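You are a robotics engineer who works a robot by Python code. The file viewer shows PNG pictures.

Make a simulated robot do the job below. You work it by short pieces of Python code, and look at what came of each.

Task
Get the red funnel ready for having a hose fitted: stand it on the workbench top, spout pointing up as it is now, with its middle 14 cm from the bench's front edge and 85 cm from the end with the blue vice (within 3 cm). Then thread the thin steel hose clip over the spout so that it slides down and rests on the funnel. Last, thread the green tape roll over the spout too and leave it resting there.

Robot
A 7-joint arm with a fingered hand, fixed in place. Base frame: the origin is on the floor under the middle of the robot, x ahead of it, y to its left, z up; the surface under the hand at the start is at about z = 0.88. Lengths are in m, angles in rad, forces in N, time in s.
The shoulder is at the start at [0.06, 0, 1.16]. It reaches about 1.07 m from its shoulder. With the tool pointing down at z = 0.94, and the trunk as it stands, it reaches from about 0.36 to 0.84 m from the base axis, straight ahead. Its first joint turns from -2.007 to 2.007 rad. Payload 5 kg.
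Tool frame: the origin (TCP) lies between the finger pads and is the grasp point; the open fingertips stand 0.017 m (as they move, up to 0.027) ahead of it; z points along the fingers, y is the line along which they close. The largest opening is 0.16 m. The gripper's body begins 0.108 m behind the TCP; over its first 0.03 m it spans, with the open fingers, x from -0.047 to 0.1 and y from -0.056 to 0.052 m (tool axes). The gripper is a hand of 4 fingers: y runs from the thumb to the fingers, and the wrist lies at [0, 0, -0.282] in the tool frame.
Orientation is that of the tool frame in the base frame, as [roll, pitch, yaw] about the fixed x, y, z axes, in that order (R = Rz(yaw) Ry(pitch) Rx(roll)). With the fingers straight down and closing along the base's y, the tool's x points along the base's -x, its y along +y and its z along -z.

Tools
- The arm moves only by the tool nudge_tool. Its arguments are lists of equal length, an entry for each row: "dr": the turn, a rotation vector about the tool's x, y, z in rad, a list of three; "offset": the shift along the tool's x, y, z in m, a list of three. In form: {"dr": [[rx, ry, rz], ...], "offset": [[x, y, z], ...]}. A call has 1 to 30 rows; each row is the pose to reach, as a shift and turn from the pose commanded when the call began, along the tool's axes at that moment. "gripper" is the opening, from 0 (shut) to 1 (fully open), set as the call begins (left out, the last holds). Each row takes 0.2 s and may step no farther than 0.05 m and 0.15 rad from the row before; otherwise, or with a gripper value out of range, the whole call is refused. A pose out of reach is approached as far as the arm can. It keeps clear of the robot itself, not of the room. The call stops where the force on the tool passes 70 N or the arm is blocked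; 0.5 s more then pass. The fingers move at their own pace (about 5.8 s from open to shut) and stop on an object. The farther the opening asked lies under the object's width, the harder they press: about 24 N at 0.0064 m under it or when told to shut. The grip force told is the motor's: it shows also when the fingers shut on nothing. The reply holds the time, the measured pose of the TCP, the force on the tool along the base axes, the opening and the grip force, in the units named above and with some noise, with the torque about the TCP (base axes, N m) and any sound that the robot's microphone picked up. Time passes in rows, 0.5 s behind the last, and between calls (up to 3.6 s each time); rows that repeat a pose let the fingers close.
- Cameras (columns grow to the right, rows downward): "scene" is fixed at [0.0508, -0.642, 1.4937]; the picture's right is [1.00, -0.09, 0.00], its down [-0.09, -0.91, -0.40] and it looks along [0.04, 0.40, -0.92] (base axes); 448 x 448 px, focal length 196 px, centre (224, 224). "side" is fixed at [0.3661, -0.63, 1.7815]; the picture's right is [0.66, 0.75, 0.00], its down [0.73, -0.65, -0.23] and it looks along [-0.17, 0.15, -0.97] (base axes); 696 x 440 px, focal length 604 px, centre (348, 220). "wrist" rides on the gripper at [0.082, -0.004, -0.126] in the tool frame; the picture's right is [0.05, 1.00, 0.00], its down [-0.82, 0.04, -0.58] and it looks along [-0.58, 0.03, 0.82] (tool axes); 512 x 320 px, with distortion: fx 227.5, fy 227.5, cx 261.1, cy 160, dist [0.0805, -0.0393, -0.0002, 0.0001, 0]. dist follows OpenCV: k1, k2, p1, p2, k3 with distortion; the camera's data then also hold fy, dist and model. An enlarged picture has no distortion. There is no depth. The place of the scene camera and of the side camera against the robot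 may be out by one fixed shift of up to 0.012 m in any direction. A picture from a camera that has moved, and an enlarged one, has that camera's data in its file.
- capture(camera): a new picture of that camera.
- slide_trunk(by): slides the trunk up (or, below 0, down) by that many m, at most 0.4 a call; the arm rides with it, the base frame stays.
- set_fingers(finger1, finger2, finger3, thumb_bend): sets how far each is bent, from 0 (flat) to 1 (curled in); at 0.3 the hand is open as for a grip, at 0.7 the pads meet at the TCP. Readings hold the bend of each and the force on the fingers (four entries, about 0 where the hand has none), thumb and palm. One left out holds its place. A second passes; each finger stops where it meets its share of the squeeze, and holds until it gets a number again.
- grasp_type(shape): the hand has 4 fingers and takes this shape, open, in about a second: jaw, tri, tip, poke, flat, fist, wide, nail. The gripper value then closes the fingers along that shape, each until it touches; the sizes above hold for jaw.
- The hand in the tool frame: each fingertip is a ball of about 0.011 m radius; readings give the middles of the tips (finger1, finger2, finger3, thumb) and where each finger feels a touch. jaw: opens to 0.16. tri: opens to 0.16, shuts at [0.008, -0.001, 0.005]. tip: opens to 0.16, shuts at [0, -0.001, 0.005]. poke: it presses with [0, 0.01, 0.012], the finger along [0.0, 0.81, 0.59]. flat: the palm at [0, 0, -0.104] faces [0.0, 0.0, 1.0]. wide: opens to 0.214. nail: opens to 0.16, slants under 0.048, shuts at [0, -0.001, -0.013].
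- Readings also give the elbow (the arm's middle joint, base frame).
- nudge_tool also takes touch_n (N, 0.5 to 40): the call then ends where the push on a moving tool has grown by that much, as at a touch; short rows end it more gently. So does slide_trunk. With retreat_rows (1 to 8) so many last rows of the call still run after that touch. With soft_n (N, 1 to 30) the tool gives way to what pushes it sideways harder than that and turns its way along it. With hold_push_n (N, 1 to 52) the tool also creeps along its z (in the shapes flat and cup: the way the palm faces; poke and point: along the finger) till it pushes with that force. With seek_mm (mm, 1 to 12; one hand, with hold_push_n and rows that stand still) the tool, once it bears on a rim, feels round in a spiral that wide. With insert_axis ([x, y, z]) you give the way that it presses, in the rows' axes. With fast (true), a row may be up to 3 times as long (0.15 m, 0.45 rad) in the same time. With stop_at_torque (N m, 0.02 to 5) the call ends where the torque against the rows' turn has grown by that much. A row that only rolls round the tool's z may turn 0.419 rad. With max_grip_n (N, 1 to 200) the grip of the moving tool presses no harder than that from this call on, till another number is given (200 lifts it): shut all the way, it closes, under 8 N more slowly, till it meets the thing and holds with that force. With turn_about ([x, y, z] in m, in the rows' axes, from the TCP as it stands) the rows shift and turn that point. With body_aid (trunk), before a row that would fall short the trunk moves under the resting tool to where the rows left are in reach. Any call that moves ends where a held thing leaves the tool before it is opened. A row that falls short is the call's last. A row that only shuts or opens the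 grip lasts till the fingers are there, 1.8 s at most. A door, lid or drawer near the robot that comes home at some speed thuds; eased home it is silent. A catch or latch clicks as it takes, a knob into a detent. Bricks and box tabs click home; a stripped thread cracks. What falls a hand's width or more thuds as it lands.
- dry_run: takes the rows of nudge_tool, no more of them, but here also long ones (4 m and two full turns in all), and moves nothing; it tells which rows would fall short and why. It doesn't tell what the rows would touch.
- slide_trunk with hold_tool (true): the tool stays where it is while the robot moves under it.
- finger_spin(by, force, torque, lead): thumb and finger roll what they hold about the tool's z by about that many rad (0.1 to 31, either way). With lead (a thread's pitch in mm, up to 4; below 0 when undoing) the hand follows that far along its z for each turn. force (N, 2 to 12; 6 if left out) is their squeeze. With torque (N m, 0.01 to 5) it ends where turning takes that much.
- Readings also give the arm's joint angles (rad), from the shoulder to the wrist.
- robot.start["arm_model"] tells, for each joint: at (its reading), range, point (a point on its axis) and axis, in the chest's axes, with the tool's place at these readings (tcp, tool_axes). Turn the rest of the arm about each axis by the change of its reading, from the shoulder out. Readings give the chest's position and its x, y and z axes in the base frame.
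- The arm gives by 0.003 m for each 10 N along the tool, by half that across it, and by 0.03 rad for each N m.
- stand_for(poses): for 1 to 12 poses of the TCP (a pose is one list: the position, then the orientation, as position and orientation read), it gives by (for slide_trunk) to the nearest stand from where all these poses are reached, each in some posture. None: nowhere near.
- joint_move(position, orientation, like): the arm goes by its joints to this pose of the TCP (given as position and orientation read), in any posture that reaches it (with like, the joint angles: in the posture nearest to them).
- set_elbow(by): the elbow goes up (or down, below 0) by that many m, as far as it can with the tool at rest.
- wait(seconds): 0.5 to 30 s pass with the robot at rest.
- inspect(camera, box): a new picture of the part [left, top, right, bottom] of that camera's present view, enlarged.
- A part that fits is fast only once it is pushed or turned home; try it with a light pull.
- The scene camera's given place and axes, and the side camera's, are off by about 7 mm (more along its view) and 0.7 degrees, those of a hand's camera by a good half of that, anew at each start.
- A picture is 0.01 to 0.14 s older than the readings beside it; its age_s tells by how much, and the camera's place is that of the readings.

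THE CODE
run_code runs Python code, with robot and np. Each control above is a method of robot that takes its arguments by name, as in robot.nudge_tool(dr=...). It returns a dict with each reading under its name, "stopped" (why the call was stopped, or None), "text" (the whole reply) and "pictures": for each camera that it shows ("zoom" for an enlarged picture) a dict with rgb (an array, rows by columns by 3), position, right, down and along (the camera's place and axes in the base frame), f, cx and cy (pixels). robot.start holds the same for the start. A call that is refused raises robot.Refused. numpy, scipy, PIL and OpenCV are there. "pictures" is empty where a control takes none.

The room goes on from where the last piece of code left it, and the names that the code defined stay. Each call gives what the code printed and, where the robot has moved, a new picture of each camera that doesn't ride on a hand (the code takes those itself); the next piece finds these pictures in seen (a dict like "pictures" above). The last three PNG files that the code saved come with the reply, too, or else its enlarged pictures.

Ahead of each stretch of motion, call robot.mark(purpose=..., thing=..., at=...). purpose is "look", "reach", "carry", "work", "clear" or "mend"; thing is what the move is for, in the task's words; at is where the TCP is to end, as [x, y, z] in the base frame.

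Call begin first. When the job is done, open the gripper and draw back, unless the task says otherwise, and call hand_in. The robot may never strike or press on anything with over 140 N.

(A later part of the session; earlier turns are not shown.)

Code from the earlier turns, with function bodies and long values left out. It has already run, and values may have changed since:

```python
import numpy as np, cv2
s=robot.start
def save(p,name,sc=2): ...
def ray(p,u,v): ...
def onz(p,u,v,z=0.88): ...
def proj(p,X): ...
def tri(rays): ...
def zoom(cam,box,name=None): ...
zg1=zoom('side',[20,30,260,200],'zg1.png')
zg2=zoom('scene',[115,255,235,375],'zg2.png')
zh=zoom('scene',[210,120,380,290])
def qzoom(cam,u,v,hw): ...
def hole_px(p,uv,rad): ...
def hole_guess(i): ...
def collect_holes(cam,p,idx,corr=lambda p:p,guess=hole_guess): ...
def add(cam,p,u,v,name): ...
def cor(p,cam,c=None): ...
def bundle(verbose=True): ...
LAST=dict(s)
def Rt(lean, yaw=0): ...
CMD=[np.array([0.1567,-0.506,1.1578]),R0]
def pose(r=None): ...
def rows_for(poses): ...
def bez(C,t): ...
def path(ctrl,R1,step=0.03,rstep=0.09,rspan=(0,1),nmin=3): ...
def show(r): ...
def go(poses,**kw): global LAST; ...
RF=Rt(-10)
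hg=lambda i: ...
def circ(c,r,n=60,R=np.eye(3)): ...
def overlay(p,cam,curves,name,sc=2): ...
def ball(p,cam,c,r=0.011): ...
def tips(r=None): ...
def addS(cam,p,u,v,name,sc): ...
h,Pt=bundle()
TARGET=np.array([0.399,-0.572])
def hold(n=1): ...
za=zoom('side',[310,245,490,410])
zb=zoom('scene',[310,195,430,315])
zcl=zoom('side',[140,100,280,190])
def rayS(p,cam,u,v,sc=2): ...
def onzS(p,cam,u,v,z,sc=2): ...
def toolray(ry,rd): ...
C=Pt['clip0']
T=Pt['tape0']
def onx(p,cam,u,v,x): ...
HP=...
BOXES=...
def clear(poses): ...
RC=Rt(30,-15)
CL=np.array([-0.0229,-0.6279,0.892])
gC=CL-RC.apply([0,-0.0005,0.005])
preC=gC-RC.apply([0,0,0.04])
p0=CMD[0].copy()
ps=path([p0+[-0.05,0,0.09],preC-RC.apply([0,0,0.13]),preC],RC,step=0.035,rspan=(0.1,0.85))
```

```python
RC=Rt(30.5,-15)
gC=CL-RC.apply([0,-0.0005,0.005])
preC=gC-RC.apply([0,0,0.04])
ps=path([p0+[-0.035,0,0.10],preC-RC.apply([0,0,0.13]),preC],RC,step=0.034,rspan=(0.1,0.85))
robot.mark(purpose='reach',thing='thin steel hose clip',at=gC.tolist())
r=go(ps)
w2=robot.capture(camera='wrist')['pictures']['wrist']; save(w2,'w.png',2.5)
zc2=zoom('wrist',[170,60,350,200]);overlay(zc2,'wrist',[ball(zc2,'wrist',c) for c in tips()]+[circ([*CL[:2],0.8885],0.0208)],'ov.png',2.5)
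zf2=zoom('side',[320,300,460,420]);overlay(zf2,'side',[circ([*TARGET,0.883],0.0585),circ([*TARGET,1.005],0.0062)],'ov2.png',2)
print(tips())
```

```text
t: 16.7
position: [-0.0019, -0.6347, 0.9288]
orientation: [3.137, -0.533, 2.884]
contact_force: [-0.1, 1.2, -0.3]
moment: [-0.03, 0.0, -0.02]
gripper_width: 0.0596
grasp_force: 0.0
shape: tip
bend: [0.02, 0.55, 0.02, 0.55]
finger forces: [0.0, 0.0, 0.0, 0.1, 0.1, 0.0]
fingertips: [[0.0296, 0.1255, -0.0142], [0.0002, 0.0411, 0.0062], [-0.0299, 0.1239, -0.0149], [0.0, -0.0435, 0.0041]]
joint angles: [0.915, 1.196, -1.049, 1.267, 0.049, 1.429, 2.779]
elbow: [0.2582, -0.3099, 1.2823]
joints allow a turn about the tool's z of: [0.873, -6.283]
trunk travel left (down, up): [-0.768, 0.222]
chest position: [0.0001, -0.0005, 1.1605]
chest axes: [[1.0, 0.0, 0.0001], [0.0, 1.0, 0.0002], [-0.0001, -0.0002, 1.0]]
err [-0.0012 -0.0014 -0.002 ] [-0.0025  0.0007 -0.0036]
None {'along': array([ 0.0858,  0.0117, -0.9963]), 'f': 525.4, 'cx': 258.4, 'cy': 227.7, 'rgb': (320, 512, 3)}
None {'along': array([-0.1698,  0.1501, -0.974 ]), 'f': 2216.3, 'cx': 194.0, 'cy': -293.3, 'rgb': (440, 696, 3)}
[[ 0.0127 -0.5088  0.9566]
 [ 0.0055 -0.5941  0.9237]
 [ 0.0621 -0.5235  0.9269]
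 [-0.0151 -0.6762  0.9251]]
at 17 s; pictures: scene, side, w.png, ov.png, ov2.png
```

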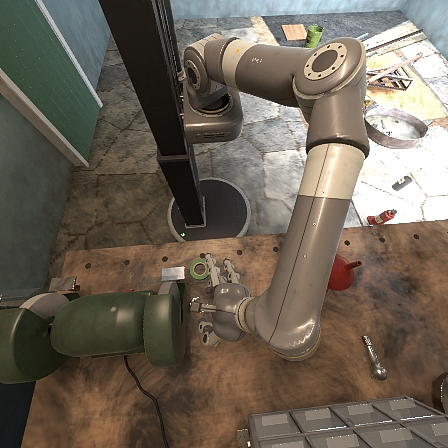

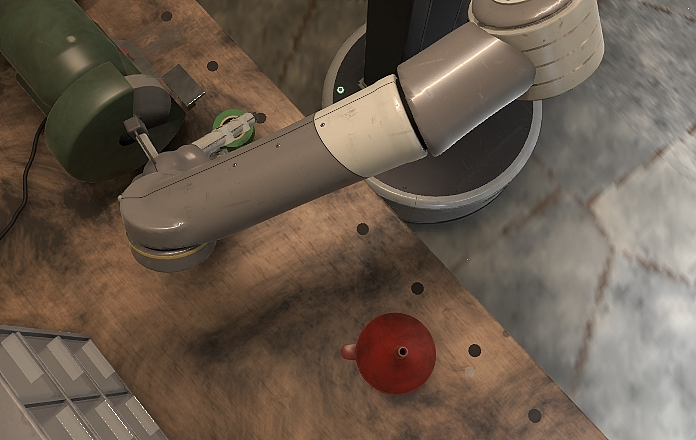

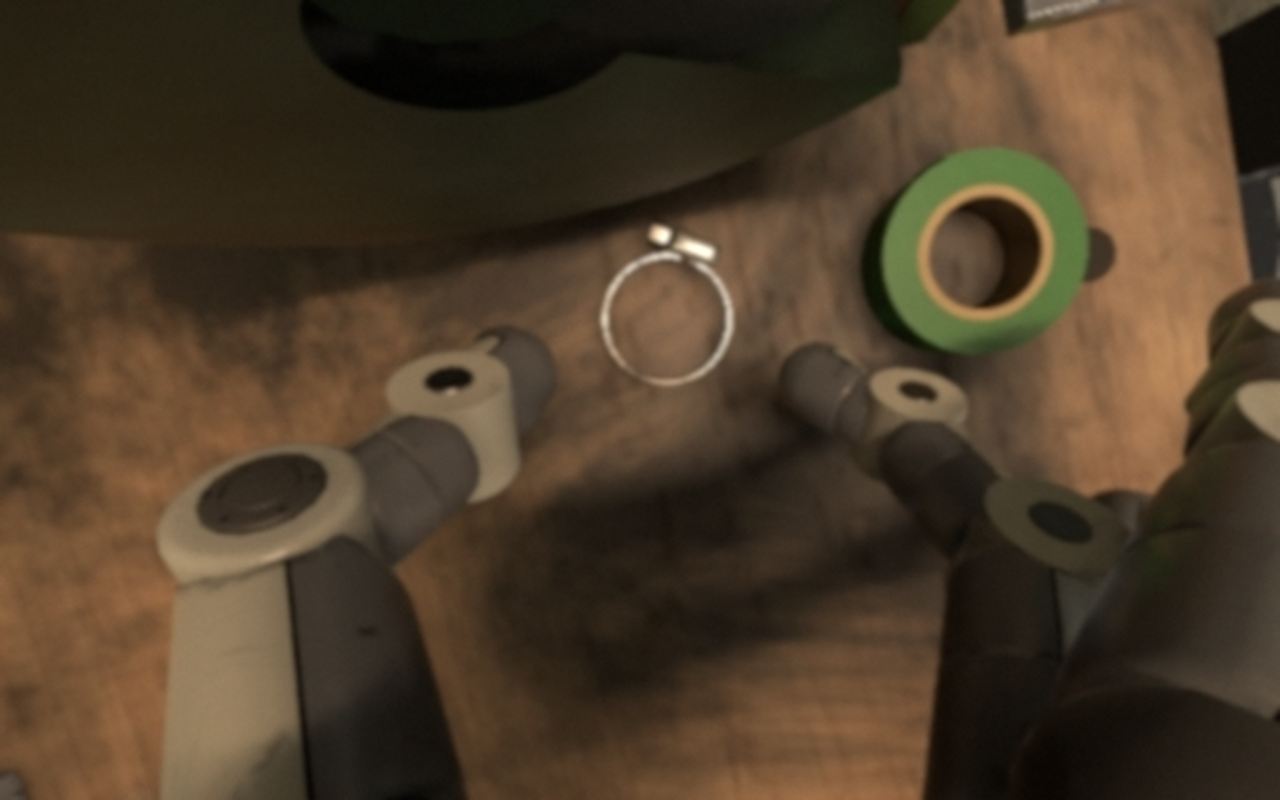

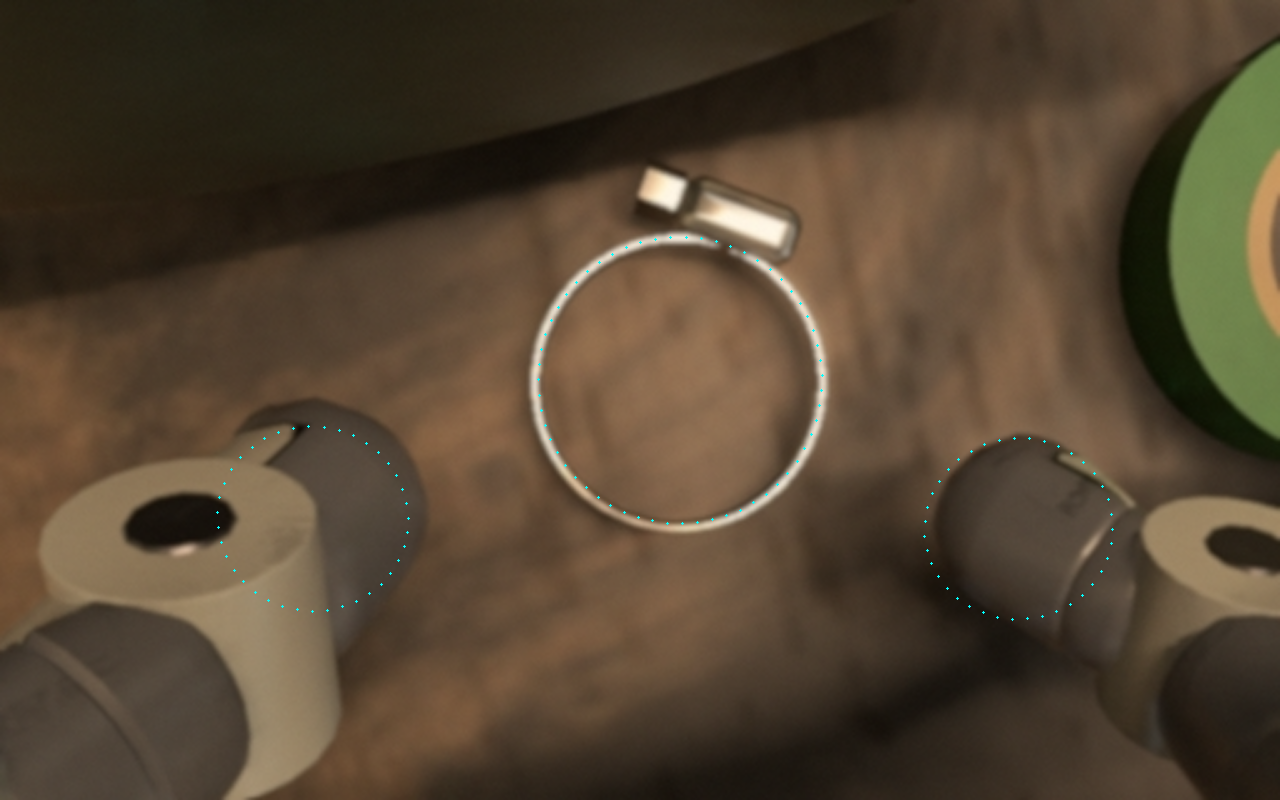

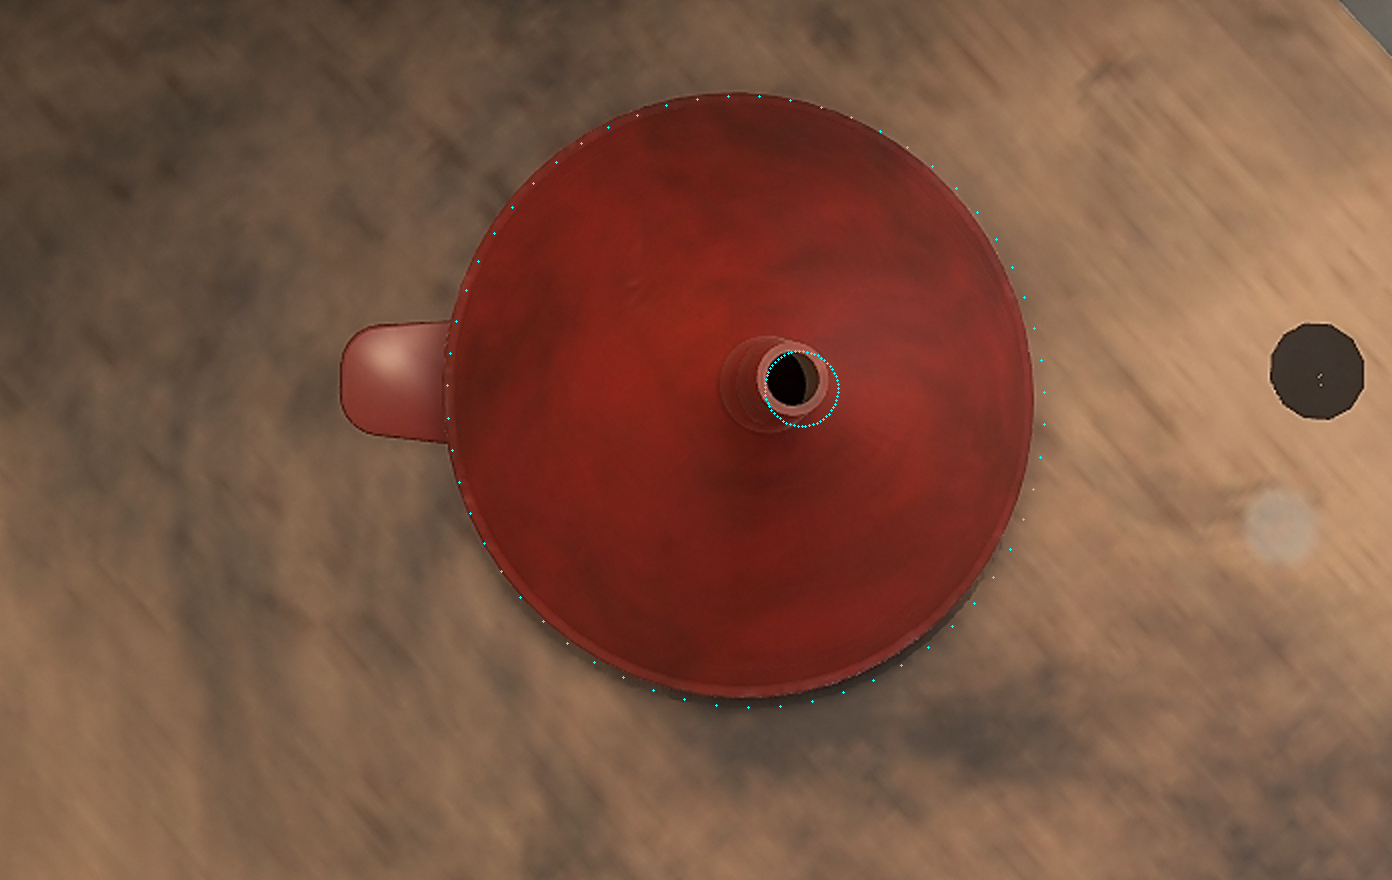

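```python
print(onzS(zc2,'wrist',679,383,0.8885,2.5))
SP=onzS(zf2,'side',793,379,1.005);print('spout',SP)
ztp=zoom('wrist',[320,40,480,160]);overlay(ztp,'wrist',[circ(Pt['tape0'],0.0312),circ(Pt['tape0'],0.0174)],'tp.png',2.5)
CL=np.array([-0.0227,-0.6281,0.892])
gC=CL-RC.apply([0,0.0,0.005])+[0.0008,0.0006,0]
ps=path([gC+[0,0,0.014],gC+[0,0,0.005]],RC,step=0.008)+[(gC+[0,0,dz],RC) for dz in(0.003,0.0015,0,-0.0015,-0.003)]
r=go(ps,gripper=0.34,touch_n=2.5)
z=zoom('wrist',[170,80,350,220]);overlay(z,'wrist',[ball(z,'wrist',c) for c in tips()]+[circ([*CL[:2],0.8885],0.0208)],'ov.png',2.5)
z2=zoom('scene',[150,250,250,350]);save(z2,'b.png',2)
print(tips())
```

```text
[-0.0227 -0.6281  0.8885]
spout [ 0.3969 -0.572   1.005 ]
None {'along': array([ 0.0858,  0.0117, -0.9963]), 'f': 620.5, 'cx': -109.7, 'cy': 319.9, 'rgb': (320, 512, 3)}
t: 19.2
position: [-0.0183, -0.6284, 0.9008]
orientation: [3.14, -0.534, 2.881]
contact_force: [0.7, 1.6, 2.9]
moment: [-0.06, -0.02, 0.0]
gripper_width: 0.0535
grasp_force: 0.1
shape: tip
bend: [0.03, 0.56, 0.02, 0.57]
finger forces: [0.1, 0.0, 0.0, 0.1, 2.0, 0.0]
fingertips: [[0.0298, 0.1221, -0.0118], [0.0, 0.0382, 0.0061], [-0.0306, 0.1233, -0.0132], [0.0001, -0.0396, 0.004]]
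touch: [-, -, -, [-0.0081, -0.0433, 0.0182]]
joint angles: [0.929, 1.227, -1.035, 1.3, 0.101, 1.349, 2.793]
elbow: [0.2572, -0.3175, 1.2695]
joints allow a turn about the tool's z of: [0.873, -6.283]
trunk travel left (down, up): [-0.769, 0.221]
chest position: [0.0003, -0.0003, 1.1605]
chest axes: [[1.0, 0.0, -0.0001], [0.0, 1.0, 0.0], [0.0001, 0.0, 1.0]]
stopped in row 8: the force on the tool changed by as much as was asked; the commanded pose now lies on the row's line, as far along as the tool got
err [0. 0. 0.] [0. 0. 0.]
None {'along': array([ 0.0849,  0.0091, -0.9964]), 'f': 523.9, 'cx': 258.4, 'cy': 182.4, 'rgb': (320, 512, 3)}
None {'along': array([ 0.0376,  0.3993, -0.9161]), 'f': 875.9, 'cx': 331.5, 'cy': -116.5, 'rgb': (448, 448, 3)}
[[-0.0057 -0.5054  0.9263]
 [-0.0114 -0.5907  0.8956]
 [ 0.0455 -0.5178  0.8968]
 [-0.0306 -0.6661  0.8974]]
at 19 s; pictures: scene, side, tp.png, ov.png, b.png
```

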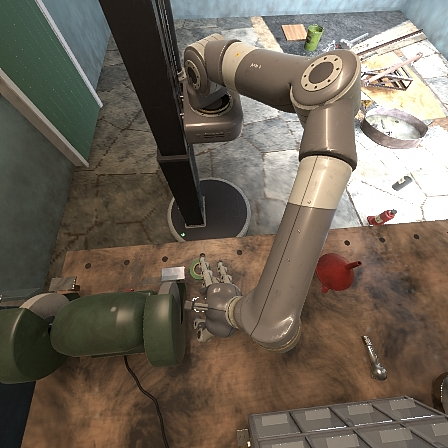

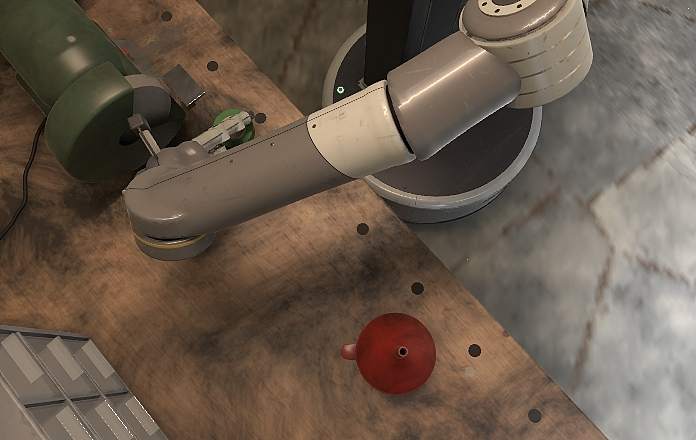

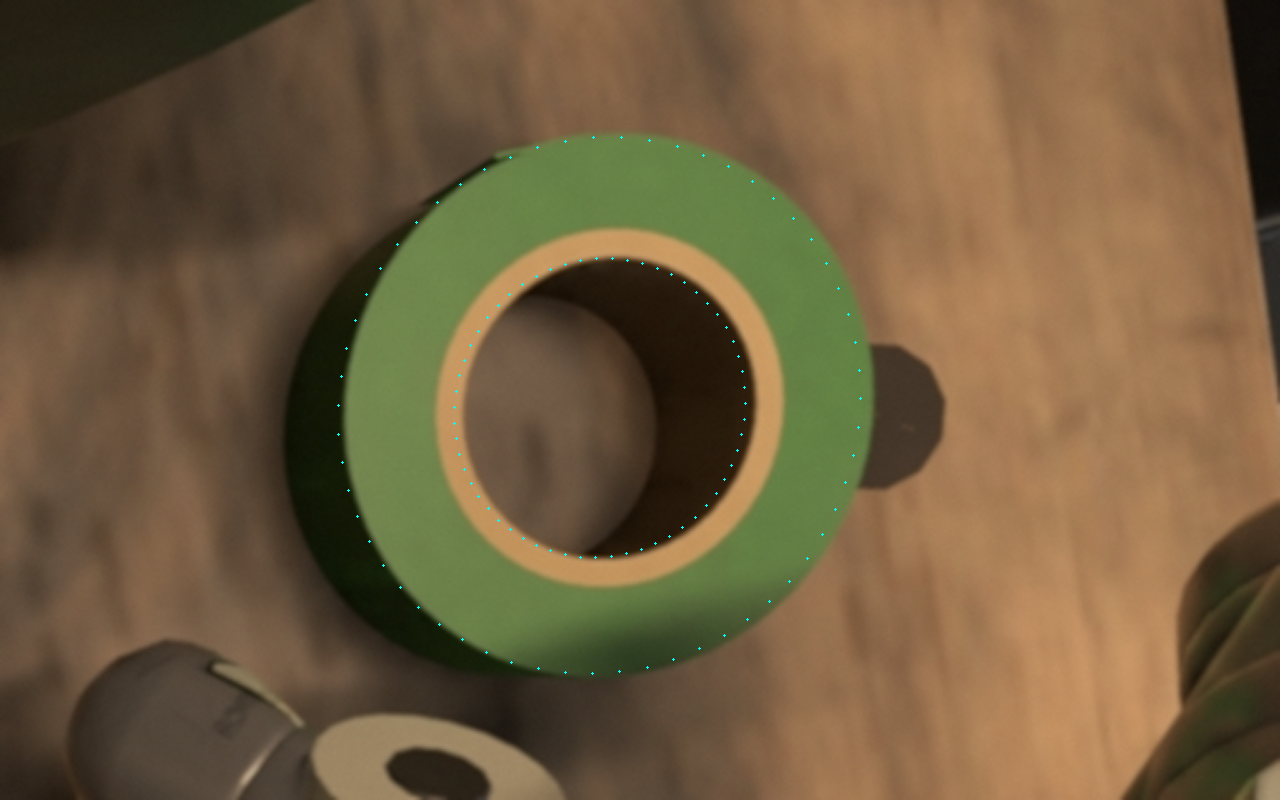

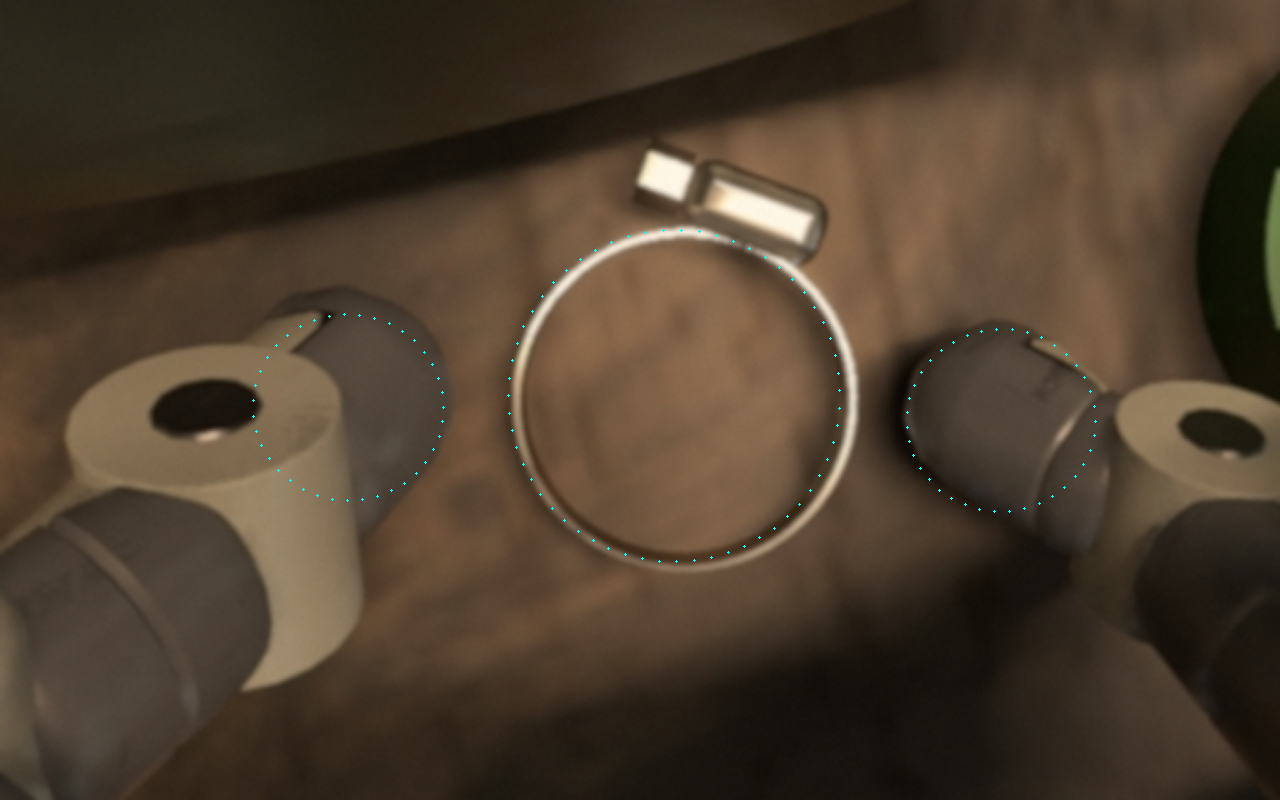

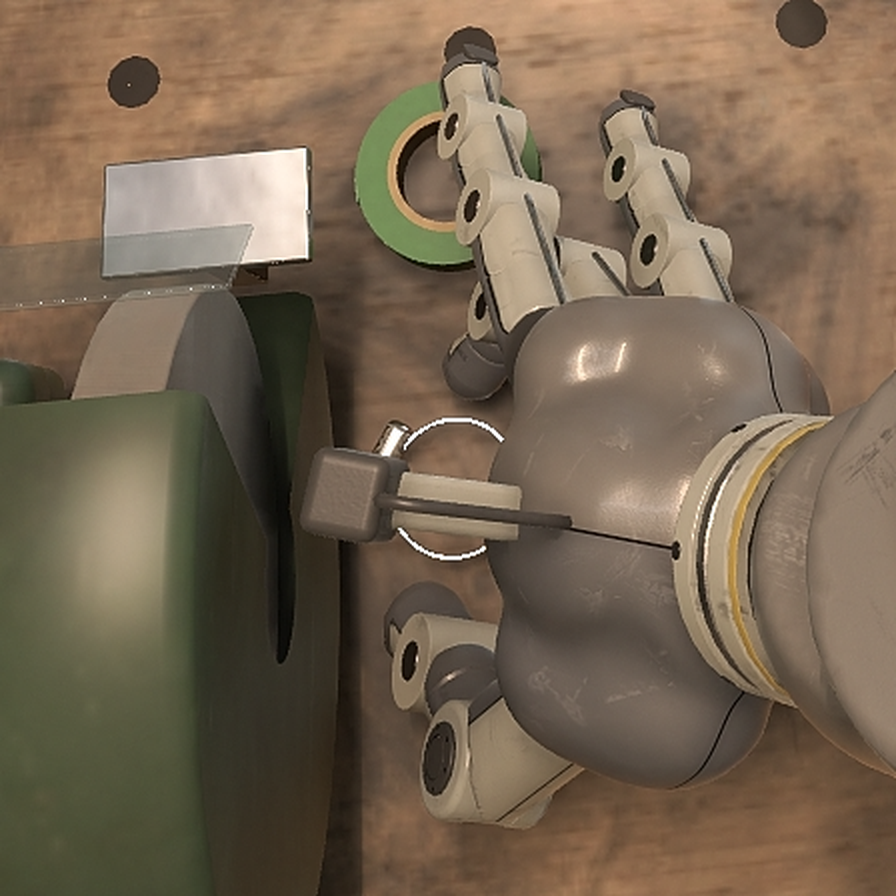

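```python
CMD[1]=RC
r=go([(CMD[0]+[-0.0014,0.0005,0.0],RC)]*3,gripper=0.21,max_grip_n=5)
z=zoom('wrist',[170,80,350,220]);overlay(z,'wrist',[ball(z,'wrist',c) for c in tips()]+[circ([*CL[:2],0.8905],0.0208)],'ov.png',2.5)
print(tips(),r.get('touch'))
```

```text
t: 20.3
position: [-0.0206, -0.6277, 0.8996]
orientation: [3.14, -0.534, 2.881]
contact_force: [0.5, -0.4, 1.5]
mean force: [-0.17, -0.5, 1.1]
moment: [-0.07, 0.01, 0.01]
gripper_width: 0.0351
grasp_force: 3.3
shape: tip
bend: [0.06, 0.63, 0.05, 0.61]
finger forces: [0.1, 1.6, 0.0, 0.1, 2.4, 0.0]
fingertips: [[0.0303, 0.1171, -0.0086], [-0.0006, 0.0249, 0.0058], [-0.0302, 0.1201, -0.0108], [-0.0001, -0.0292, 0.0039]]
touch: [-, [-0.002, 0.0183, 0.0098], -, [-0.005, -0.0255, 0.0124]]
joint angles: [0.93, 1.225, -1.037, 1.306, 0.103, 1.344, 2.791]
elbow: [0.2547, -0.3167, 1.2713]
joints allow a turn about the tool's z of: [0.873, -6.283]
trunk travel left (down, up): [-0.769, 0.221]
chest position: [0.0002, -0.0005, 1.1605]
chest axes: [[1.0, -0.0001, 0.0], [0.0001, 1.0, 0.0002], [0.0, -0.0002, 1.0]]
err [-0.0009  0.0002 -0.0012] [-0.001   0.0017 -0.001 ]
None {'along': array([ 0.0871,  0.0089, -0.9962]), 'f': 523.9, 'cx': 258.4, 'cy': 182.4, 'rgb': (320, 512, 3)}
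[[-0.0113 -0.509   0.9226]
 [-0.0165 -0.603   0.8943]
 [ 0.0409 -0.5198  0.8937]
 [-0.03   -0.6554  0.8962]] [None, [-0.002, 0.0183, 0.0098], None, [-0.005, -0.0255, 0.0124]]
at 20 s; pictures: scene, side, ov.png
```

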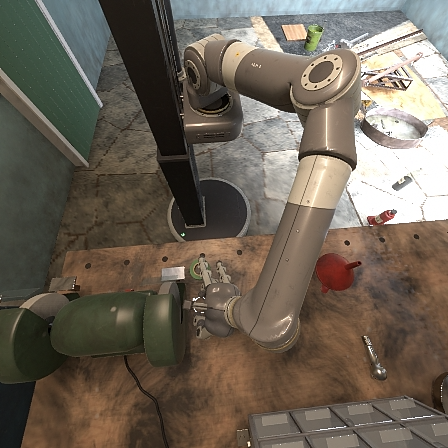

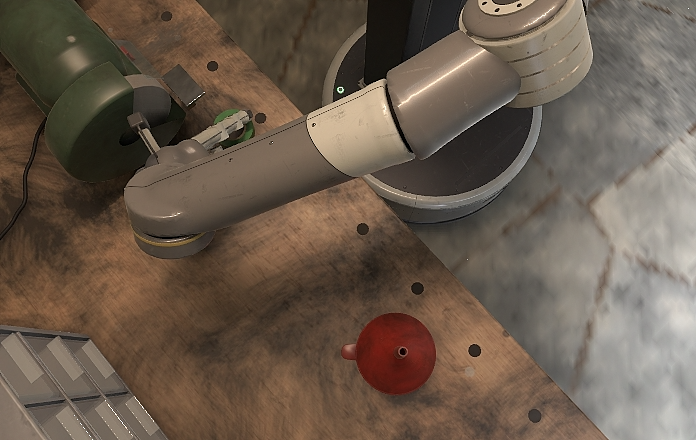

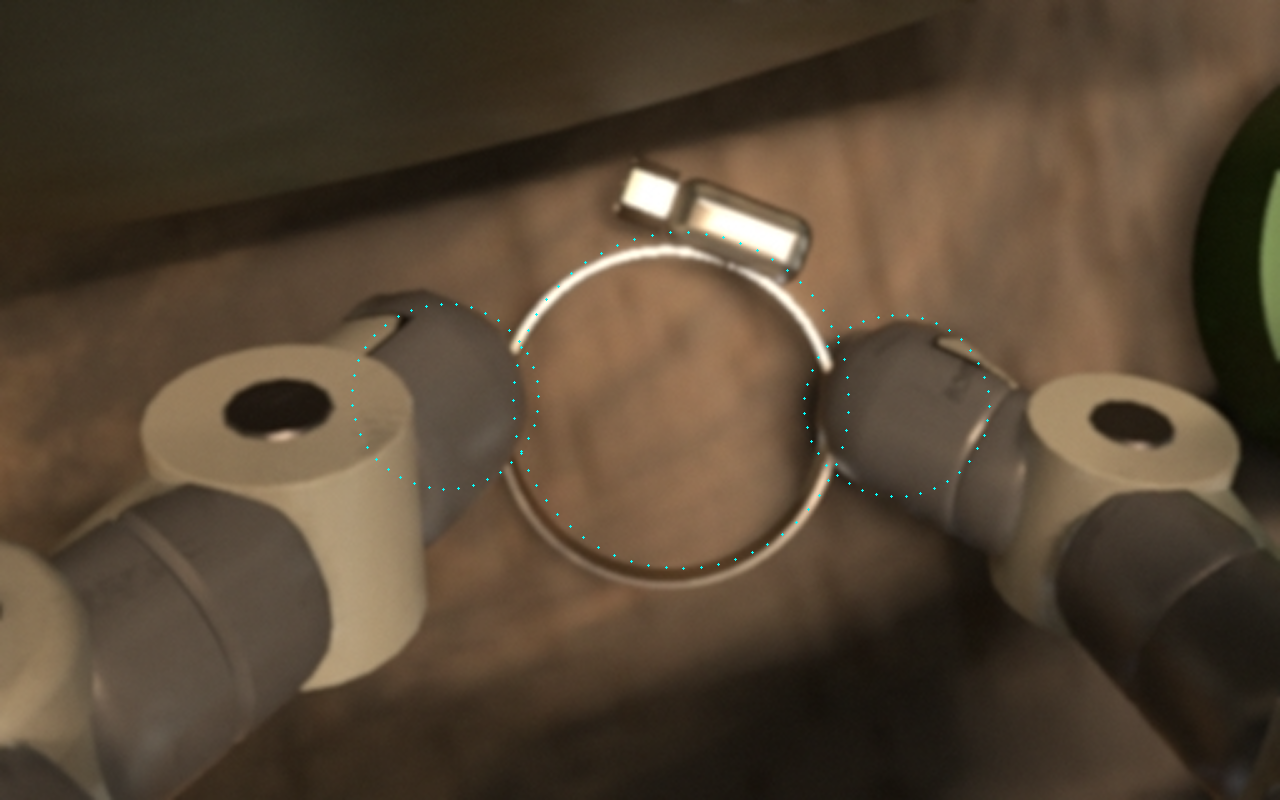

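```python
p0=CMD[0].copy();pC0=pose()[0]
robot.mark(purpose='carry',thing='thin steel hose clip',at=[0.399,-0.572,0.96])
r=go(hold(3)+[(p0+[0.15*d,0,d],RC) for d in(0.003,0.008,0.014,0.02)],gripper=0.15,max_grip_n=5)
z=zoom('wrist',[170,80,350,220]);overlay(z,'wrist',[ball(z,'wrist',c) for c in tips()],'ov.png',2.5)
z2=zoom('scene',[150,250,250,350]);save(z2,'b.png',2)
```

```text
t: 22.0
position: [-0.0183, -0.6271, 0.9166]
orientation: [3.139, -0.532, 2.883]
contact_force: [-1.0, 0.4, 0.1]
moment: [0.03, 0.03, 0.01]
gripper_width: 0.0238
grasp_force: 0.1
shape: tip
bend: [0.05, 0.65, 0.03, 0.64]
finger forces: [0.0, 0.0, 0.1, 0.1, 0.1, 0.1]
fingertips: [[0.0301, 0.1195, -0.0101], [-0.0002, 0.0213, 0.0065], [-0.0302, 0.1233, -0.0133], [0.0003, -0.0234, 0.0041]]
joint angles: [0.923, 1.203, -1.049, 1.302, 0.082, 1.375, 2.773]
elbow: [0.2543, -0.3115, 1.2815]
joints allow a turn about the tool's z of: [0.873, -6.283]
trunk travel left (down, up): [-0.769, 0.221]
chest position: [0.0002, -0.0004, 1.1605]
chest axes: [[1.0, 0.0, 0.0], [0.0, 1.0, 0.0001], [0.0, -0.0001, 1.0]]
stopped in row 7: the held thing left the tool; the commanded pose is now the measured one
err [0. 0. 0.] [0. 0. 0.]
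None {'along': array([ 0.0869,  0.0092, -0.9962]), 'f': 523.9, 'cx': 258.4, 'cy': 182.4, 'rgb': (320, 512, 3)}
None {'along': array([ 0.0376,  0.3993, -0.9161]), 'f': 875.9, 'cx': 331.5, 'cy': -116.5, 'rgb': (448, 448, 3)}
at 22 s; pictures: scene, side, ov.png, b.png
```

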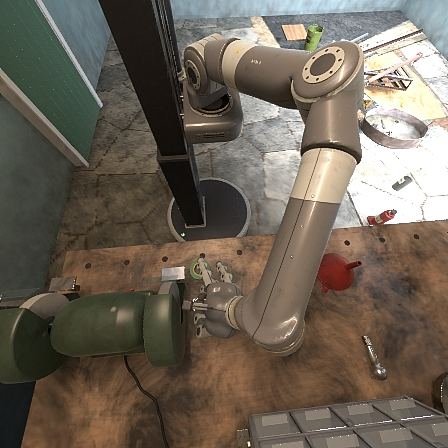

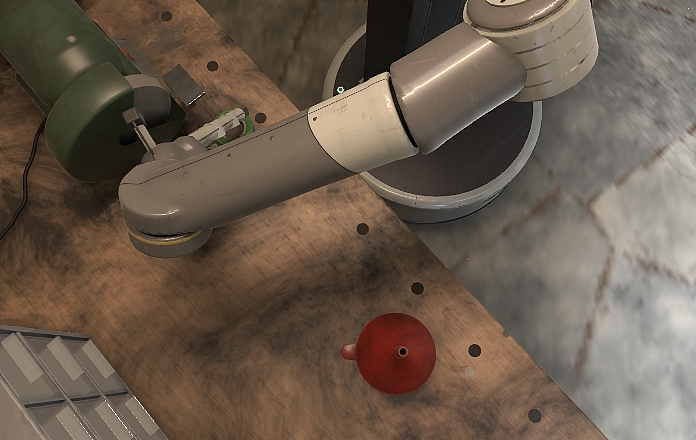

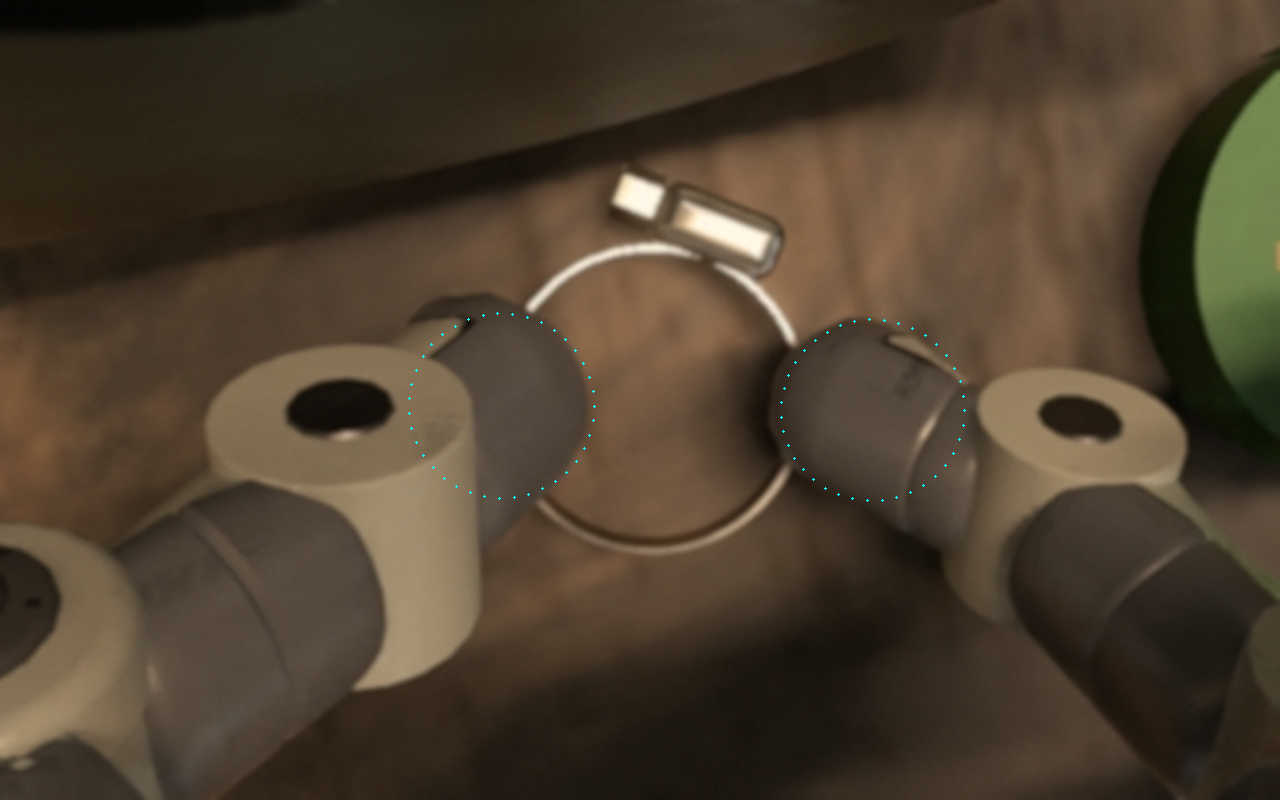

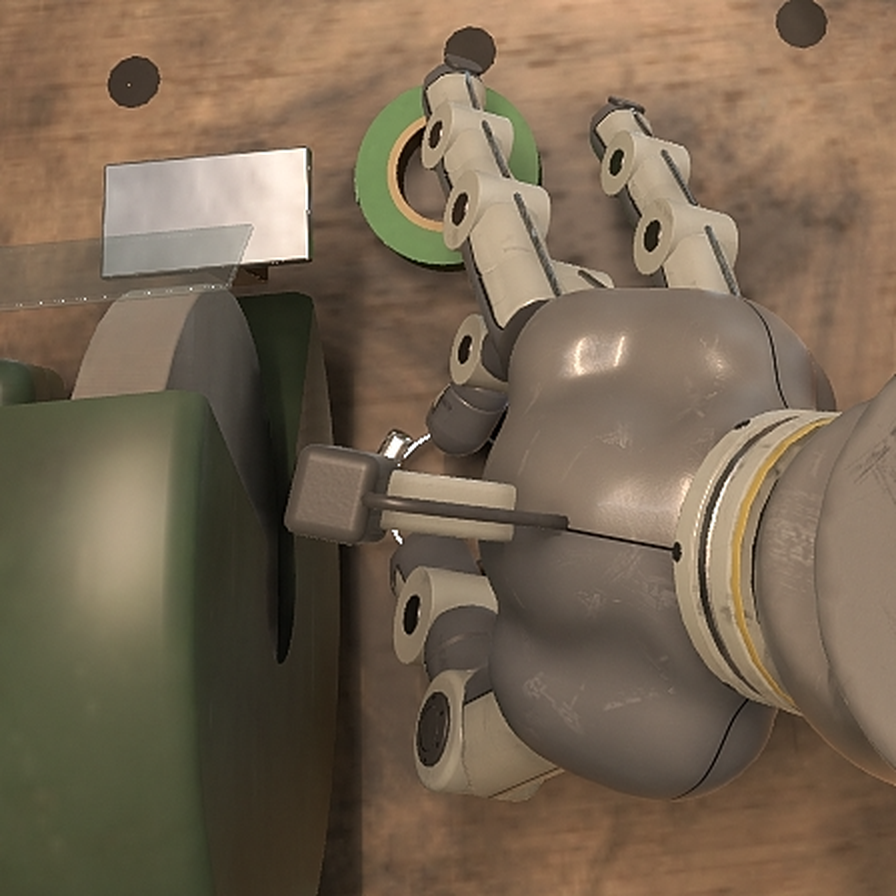

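```python
Cn=onzS(z,'wrist',653,398,0.890,2.5);print(Cn)
CMD[1]=RC
f2=np.array([0,0.0213,0.0062])
hk=np.r_[Cn[:2]+[0.005,-0.0005],0]-RC.apply(f2);hk[2]=0.9018
end=hk+[0.105,0.0,0]
p0=CMD[0].copy()
ps=path([hk+[0,0,0.018],hk+[0,0,0.016],hk],RC,step=0.008)
sv=list(CMD);CMD[0]=hk;ps+=path([end],RC,step=0.016);CMD[:]=sv
print(len(ps),clear(ps),hk);print(np.array([p+R.apply(f2) for p,R in ps]))
assert clear(ps)>0.007
robot.mark(purpose='mend',thing='thin steel hose clip',at=end.tolist())
r=go(ps)
z=zoom('wrist',[170,80,350,220]);overlay(z,'wrist',[ball(z,'wrist',c) for c in tips()],'ov.png',2.5)
z2=zoom('scene',[170,250,270,350]);save(z2,'b.png',2)
```

```text
[-0.0224 -0.631   0.89  ]
16 0.008481789623913466 [-0.0199 -0.6529  0.9018]
[[-0.016  -0.6078  0.9115]
 [-0.0163 -0.614   0.9122]
 [-0.0168 -0.6212  0.9125]
 [-0.0172 -0.6282  0.9111]
 [-0.0174 -0.6312  0.9048]
 [-0.0174 -0.6315  0.8985]
 [-0.0174 -0.6315  0.8965]
 [-0.014  -0.6315  0.8965]
 [-0.0037 -0.6315  0.8965]
 [ 0.0118 -0.6315  0.8965]
 [ 0.0273 -0.6315  0.8965]
 [ 0.0428 -0.6315  0.8965]
 [ 0.0583 -0.6315  0.8965]
 [ 0.0738 -0.6315  0.8965]
 [ 0.0841 -0.6315  0.8965]
 [ 0.0876 -0.6315  0.8965]]
t: 25.7
position: [0.0855, -0.6538, 0.9026]
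orientation: [3.137, -0.534, 2.883]
contact_force: [-0.3, 0.9, 0.4]
moment: [0.0, 0.02, 0.03]
gripper_width: 0.0243
grasp_force: 0.1
shape: tip
bend: [0.03, 0.64, 0.01, 0.64]
finger forces: [0.0, 0.4, 0.0, 0.0, 0.0, 0.0]
fingertips: [[0.0302, 0.1218, -0.0115], [0.0001, 0.0221, 0.005], [-0.0305, 0.1249, -0.0152], [0.0003, -0.0234, 0.0041]]
touch: [-, [-0.0094, 0.0251, 0.0108], -, -]
joint angles: [0.878, 1.299, -1.042, 1.075, 0.037, 1.585, 2.855]
elbow: [0.2751, -0.3118, 1.2419]
joints allow a turn about the tool's z of: [0.873, -6.283]
trunk travel left (down, up): [-0.769, 0.221]
chest position: [0.0002, -0.0005, 1.1605]
chest axes: [[1.0, 0.0, 0.0], [0.0, 1.0, 0.0002], [0.0, -0.0002, 1.0]]
err [ 0.0004 -0.0009  0.0008] [-0.003   0.0017 -0.0028]
None {'along': array([ 0.0874,  0.0123, -0.9961]), 'f': 523.9, 'cx': 258.4, 'cy': 182.4, 'rgb': (320, 512, 3)}
None {'along': array([ 0.0376,  0.3993, -0.9161]), 'f': 875.9, 'cx': 241.9, 'cy': -116.5, 'rgb': (448, 448, 3)}
at 26 s; pictures: scene, side, ov.png, b.png
```

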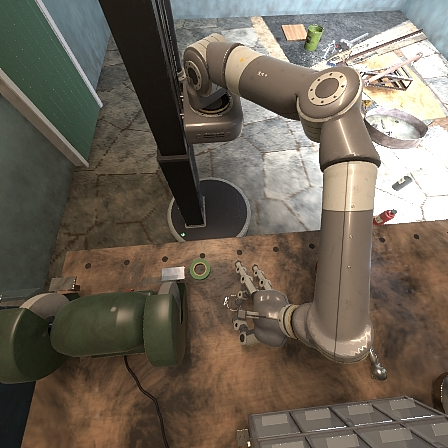

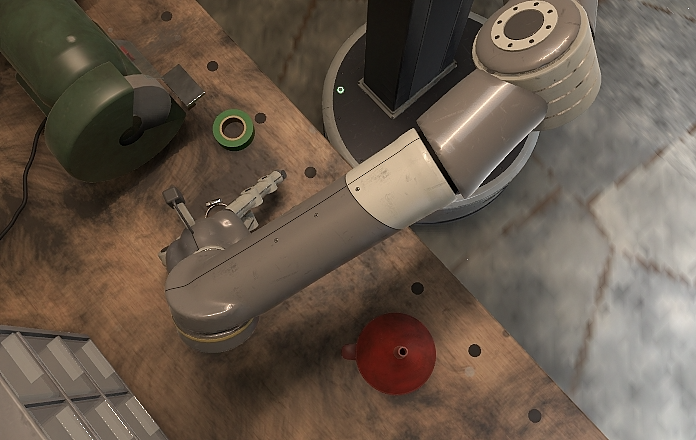

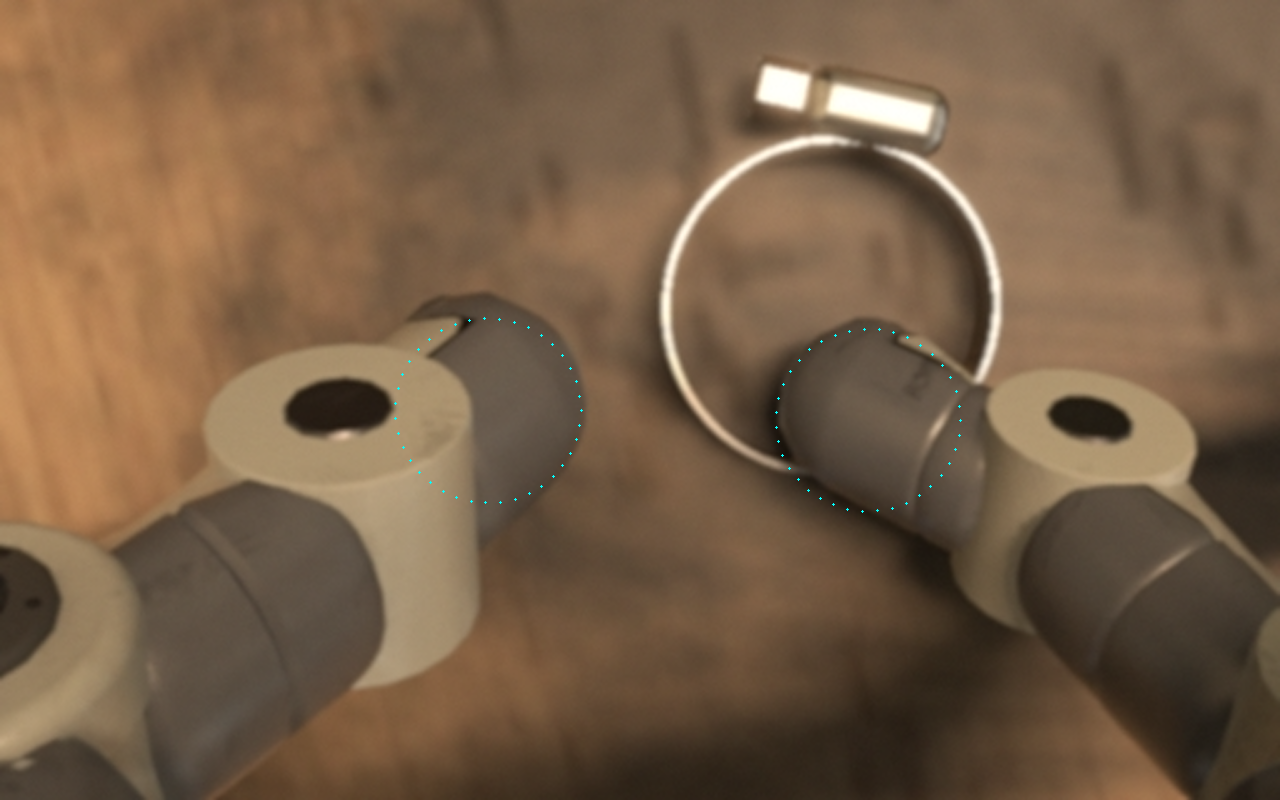

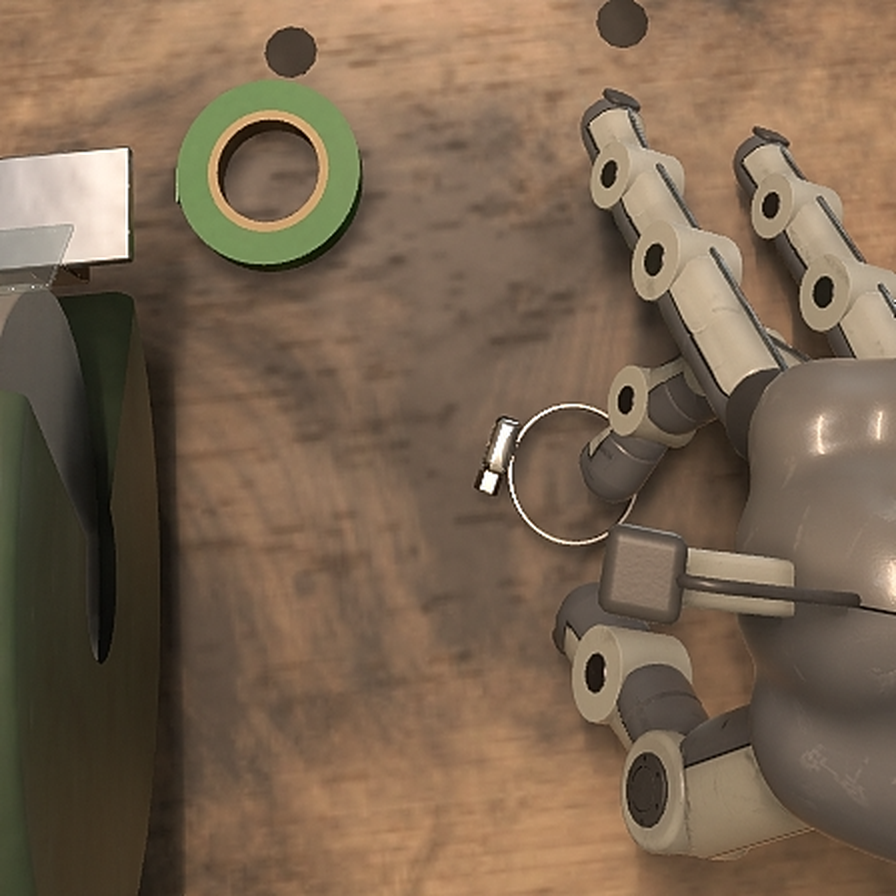

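```python
Cn=onzS(z,'wrist',831,305,0.890,2.5);print(Cn,onzS(z2,'scene',575,474,0.8889))
RV=Rt(0,-18)
up=np.r_[Cn[:2],0.935]
p0=CMD[0].copy()
ps=path([p0+[-0.005,0,0.03],up],RV,step=0.02,rstep=0.1,rspan=(0.1,1))
print(len(ps),clear(ps),clear([(np.r_[Cn[:2],0.885],RV)]))
robot.mark(purpose='reach',thing='thin steel hose clip',at=[*Cn[:2],0.888])
r=go(ps)
r=robot.grasp_type(shape='nail');LAST=r;print(r['text'])
p0=CMD[0].copy()
r=go([(p0+[0,0,-0.018*k/18],RV) for k in range(1,19)],gripper=0.32)
z=zoom('wrist',[170,80,350,220]);overlay(z,'wrist',[ball(z,'wrist',c) for c in tips()]+[circ(Cn,0.0208)],'ov.png',2.5)
z2=zoom('side',[170,130,330,270]);save(z2,'b.png',2)
```

```text
[ 0.0742 -0.6316  0.89  ] [ 0.0743 -0.6329  0.8889]
9 0.02129328075573219 0.022045094393683677
t: 27.9
position: [0.0716, -0.6336, 0.9357]
orientation: [3.139, -0.004, 2.829]
contact_force: [0.9, -0.8, 0.0]
moment: [-0.01, 0.02, 0.04]
gripper_width: 0.0243
grasp_force: 0.1
shape: tip
bend: [0.03, 0.64, 0.01, 0.64]
finger forces: [0.1, 0.0, 0.0, 0.0, 0.0, 0.0]
fingertips: [[0.0302, 0.1218, -0.0115], [0.0001, 0.0221, 0.005], [-0.0305, 0.1249, -0.0152], [0.0003, -0.0234, 0.0041]]
joint angles: [1.004, 0.949, -0.885, 1.45, 0.403, 1.316, 2.625]
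elbow: [0.2098, -0.292, 1.3648]
joints allow a turn about the tool's z of: [1.396, -6.283]
trunk travel left (down, up): [-0.769, 0.221]
chest position: [-0.0, -0.0007, 1.1607]
chest axes: [[1.0, 0.0001, 0.0002], [-0.0001, 1.0, 0.0004], [-0.0002, -0.0004, 1.0]]
err [-0.0026 -0.002   0.0007] [-0.0026  0.004  -0.0016]
t: 28.8
position: [0.0717, -0.6334, 0.9359]
orientation: [3.139, -0.004, 2.827]
contact_force: [-0.1, 0.2, 0.0]
moment: [-0.01, 0.02, -0.02]
gripper_width: 0.1589
grasp_force: 0.0
shape: nail
bend: [0.03, 0.33, 0.01, 0.32]
finger forces: [0.0, 0.0, 0.0, 0.1, 0.0, 0.0]
fingertips: [[0.0302, 0.1218, -0.0115], [-0.0002, 0.0853, 0.0076], [-0.0305, 0.1249, -0.0152], [-0.0004, -0.0887, 0.0051]]
joint angles: [1.004, 0.949, -0.885, 1.449, 0.403, 1.318, 2.627]
elbow: [0.2098, -0.292, 1.3648]
trunk travel left (down, up): [-0.769, 0.221]
chest position: [0.0002, -0.0005, 1.1606]
chest axes: [[1.0, 0.0, 0.0], [0.0, 1.0, 0.0002], [0.0, -0.0002, 1.0]]
t: 32.6
position: [0.0735, -0.6324, 0.9184]
orientation: [3.139, -0.004, 2.827]
contact_force: [-0.2, 0.0, 0.3]
moment: [0.01, 0.01, -0.01]
gripper_width: 0.0508
grasp_force: 0.0
shape: nail
bend: [0.01, 0.61, 0.01, 0.43]
finger forces: [0.0, 0.0, 0.1, 0.1, 0.0, 0.0]
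fingertips: [[0.03, 0.1257, -0.0154], [0.0004, 0.0353, -0.0095], [-0.0305, 0.1249, -0.0152], [0.0002, -0.0376, -0.0118]]
joint angles: [1.007, 0.972, -0.874, 1.456, 0.433, 1.286, 2.627]
elbow: [0.2118, -0.2975, 1.3587]
joints allow a turn about the tool's z of: [1.222, -6.283]
trunk travel left (down, up): [-0.769, 0.221]
chest position: [0.0002, -0.0006, 1.1606]
chest axes: [[1.0, 0.0, 0.0], [0.0, 1.0, 0.0003], [0.0, -0.0003, 1.0]]
err [-0.0007 -0.0008  0.0014] [-0.0026  0.004   0.0004]
None {'along': array([ 0.5573, -0.1458, -0.8174]), 'f': 523.9, 'cx': 258.4, 'cy': 182.4, 'rgb': (320, 512, 3)}
None {'along': array([-0.1698,  0.1501, -0.974 ]), 'f': 1899.7, 'cx': 656.0, 'cy': 282.9, 'rgb': (440, 696, 3)}
at 33 s; pictures: scene, side, ov.png, b.png
```

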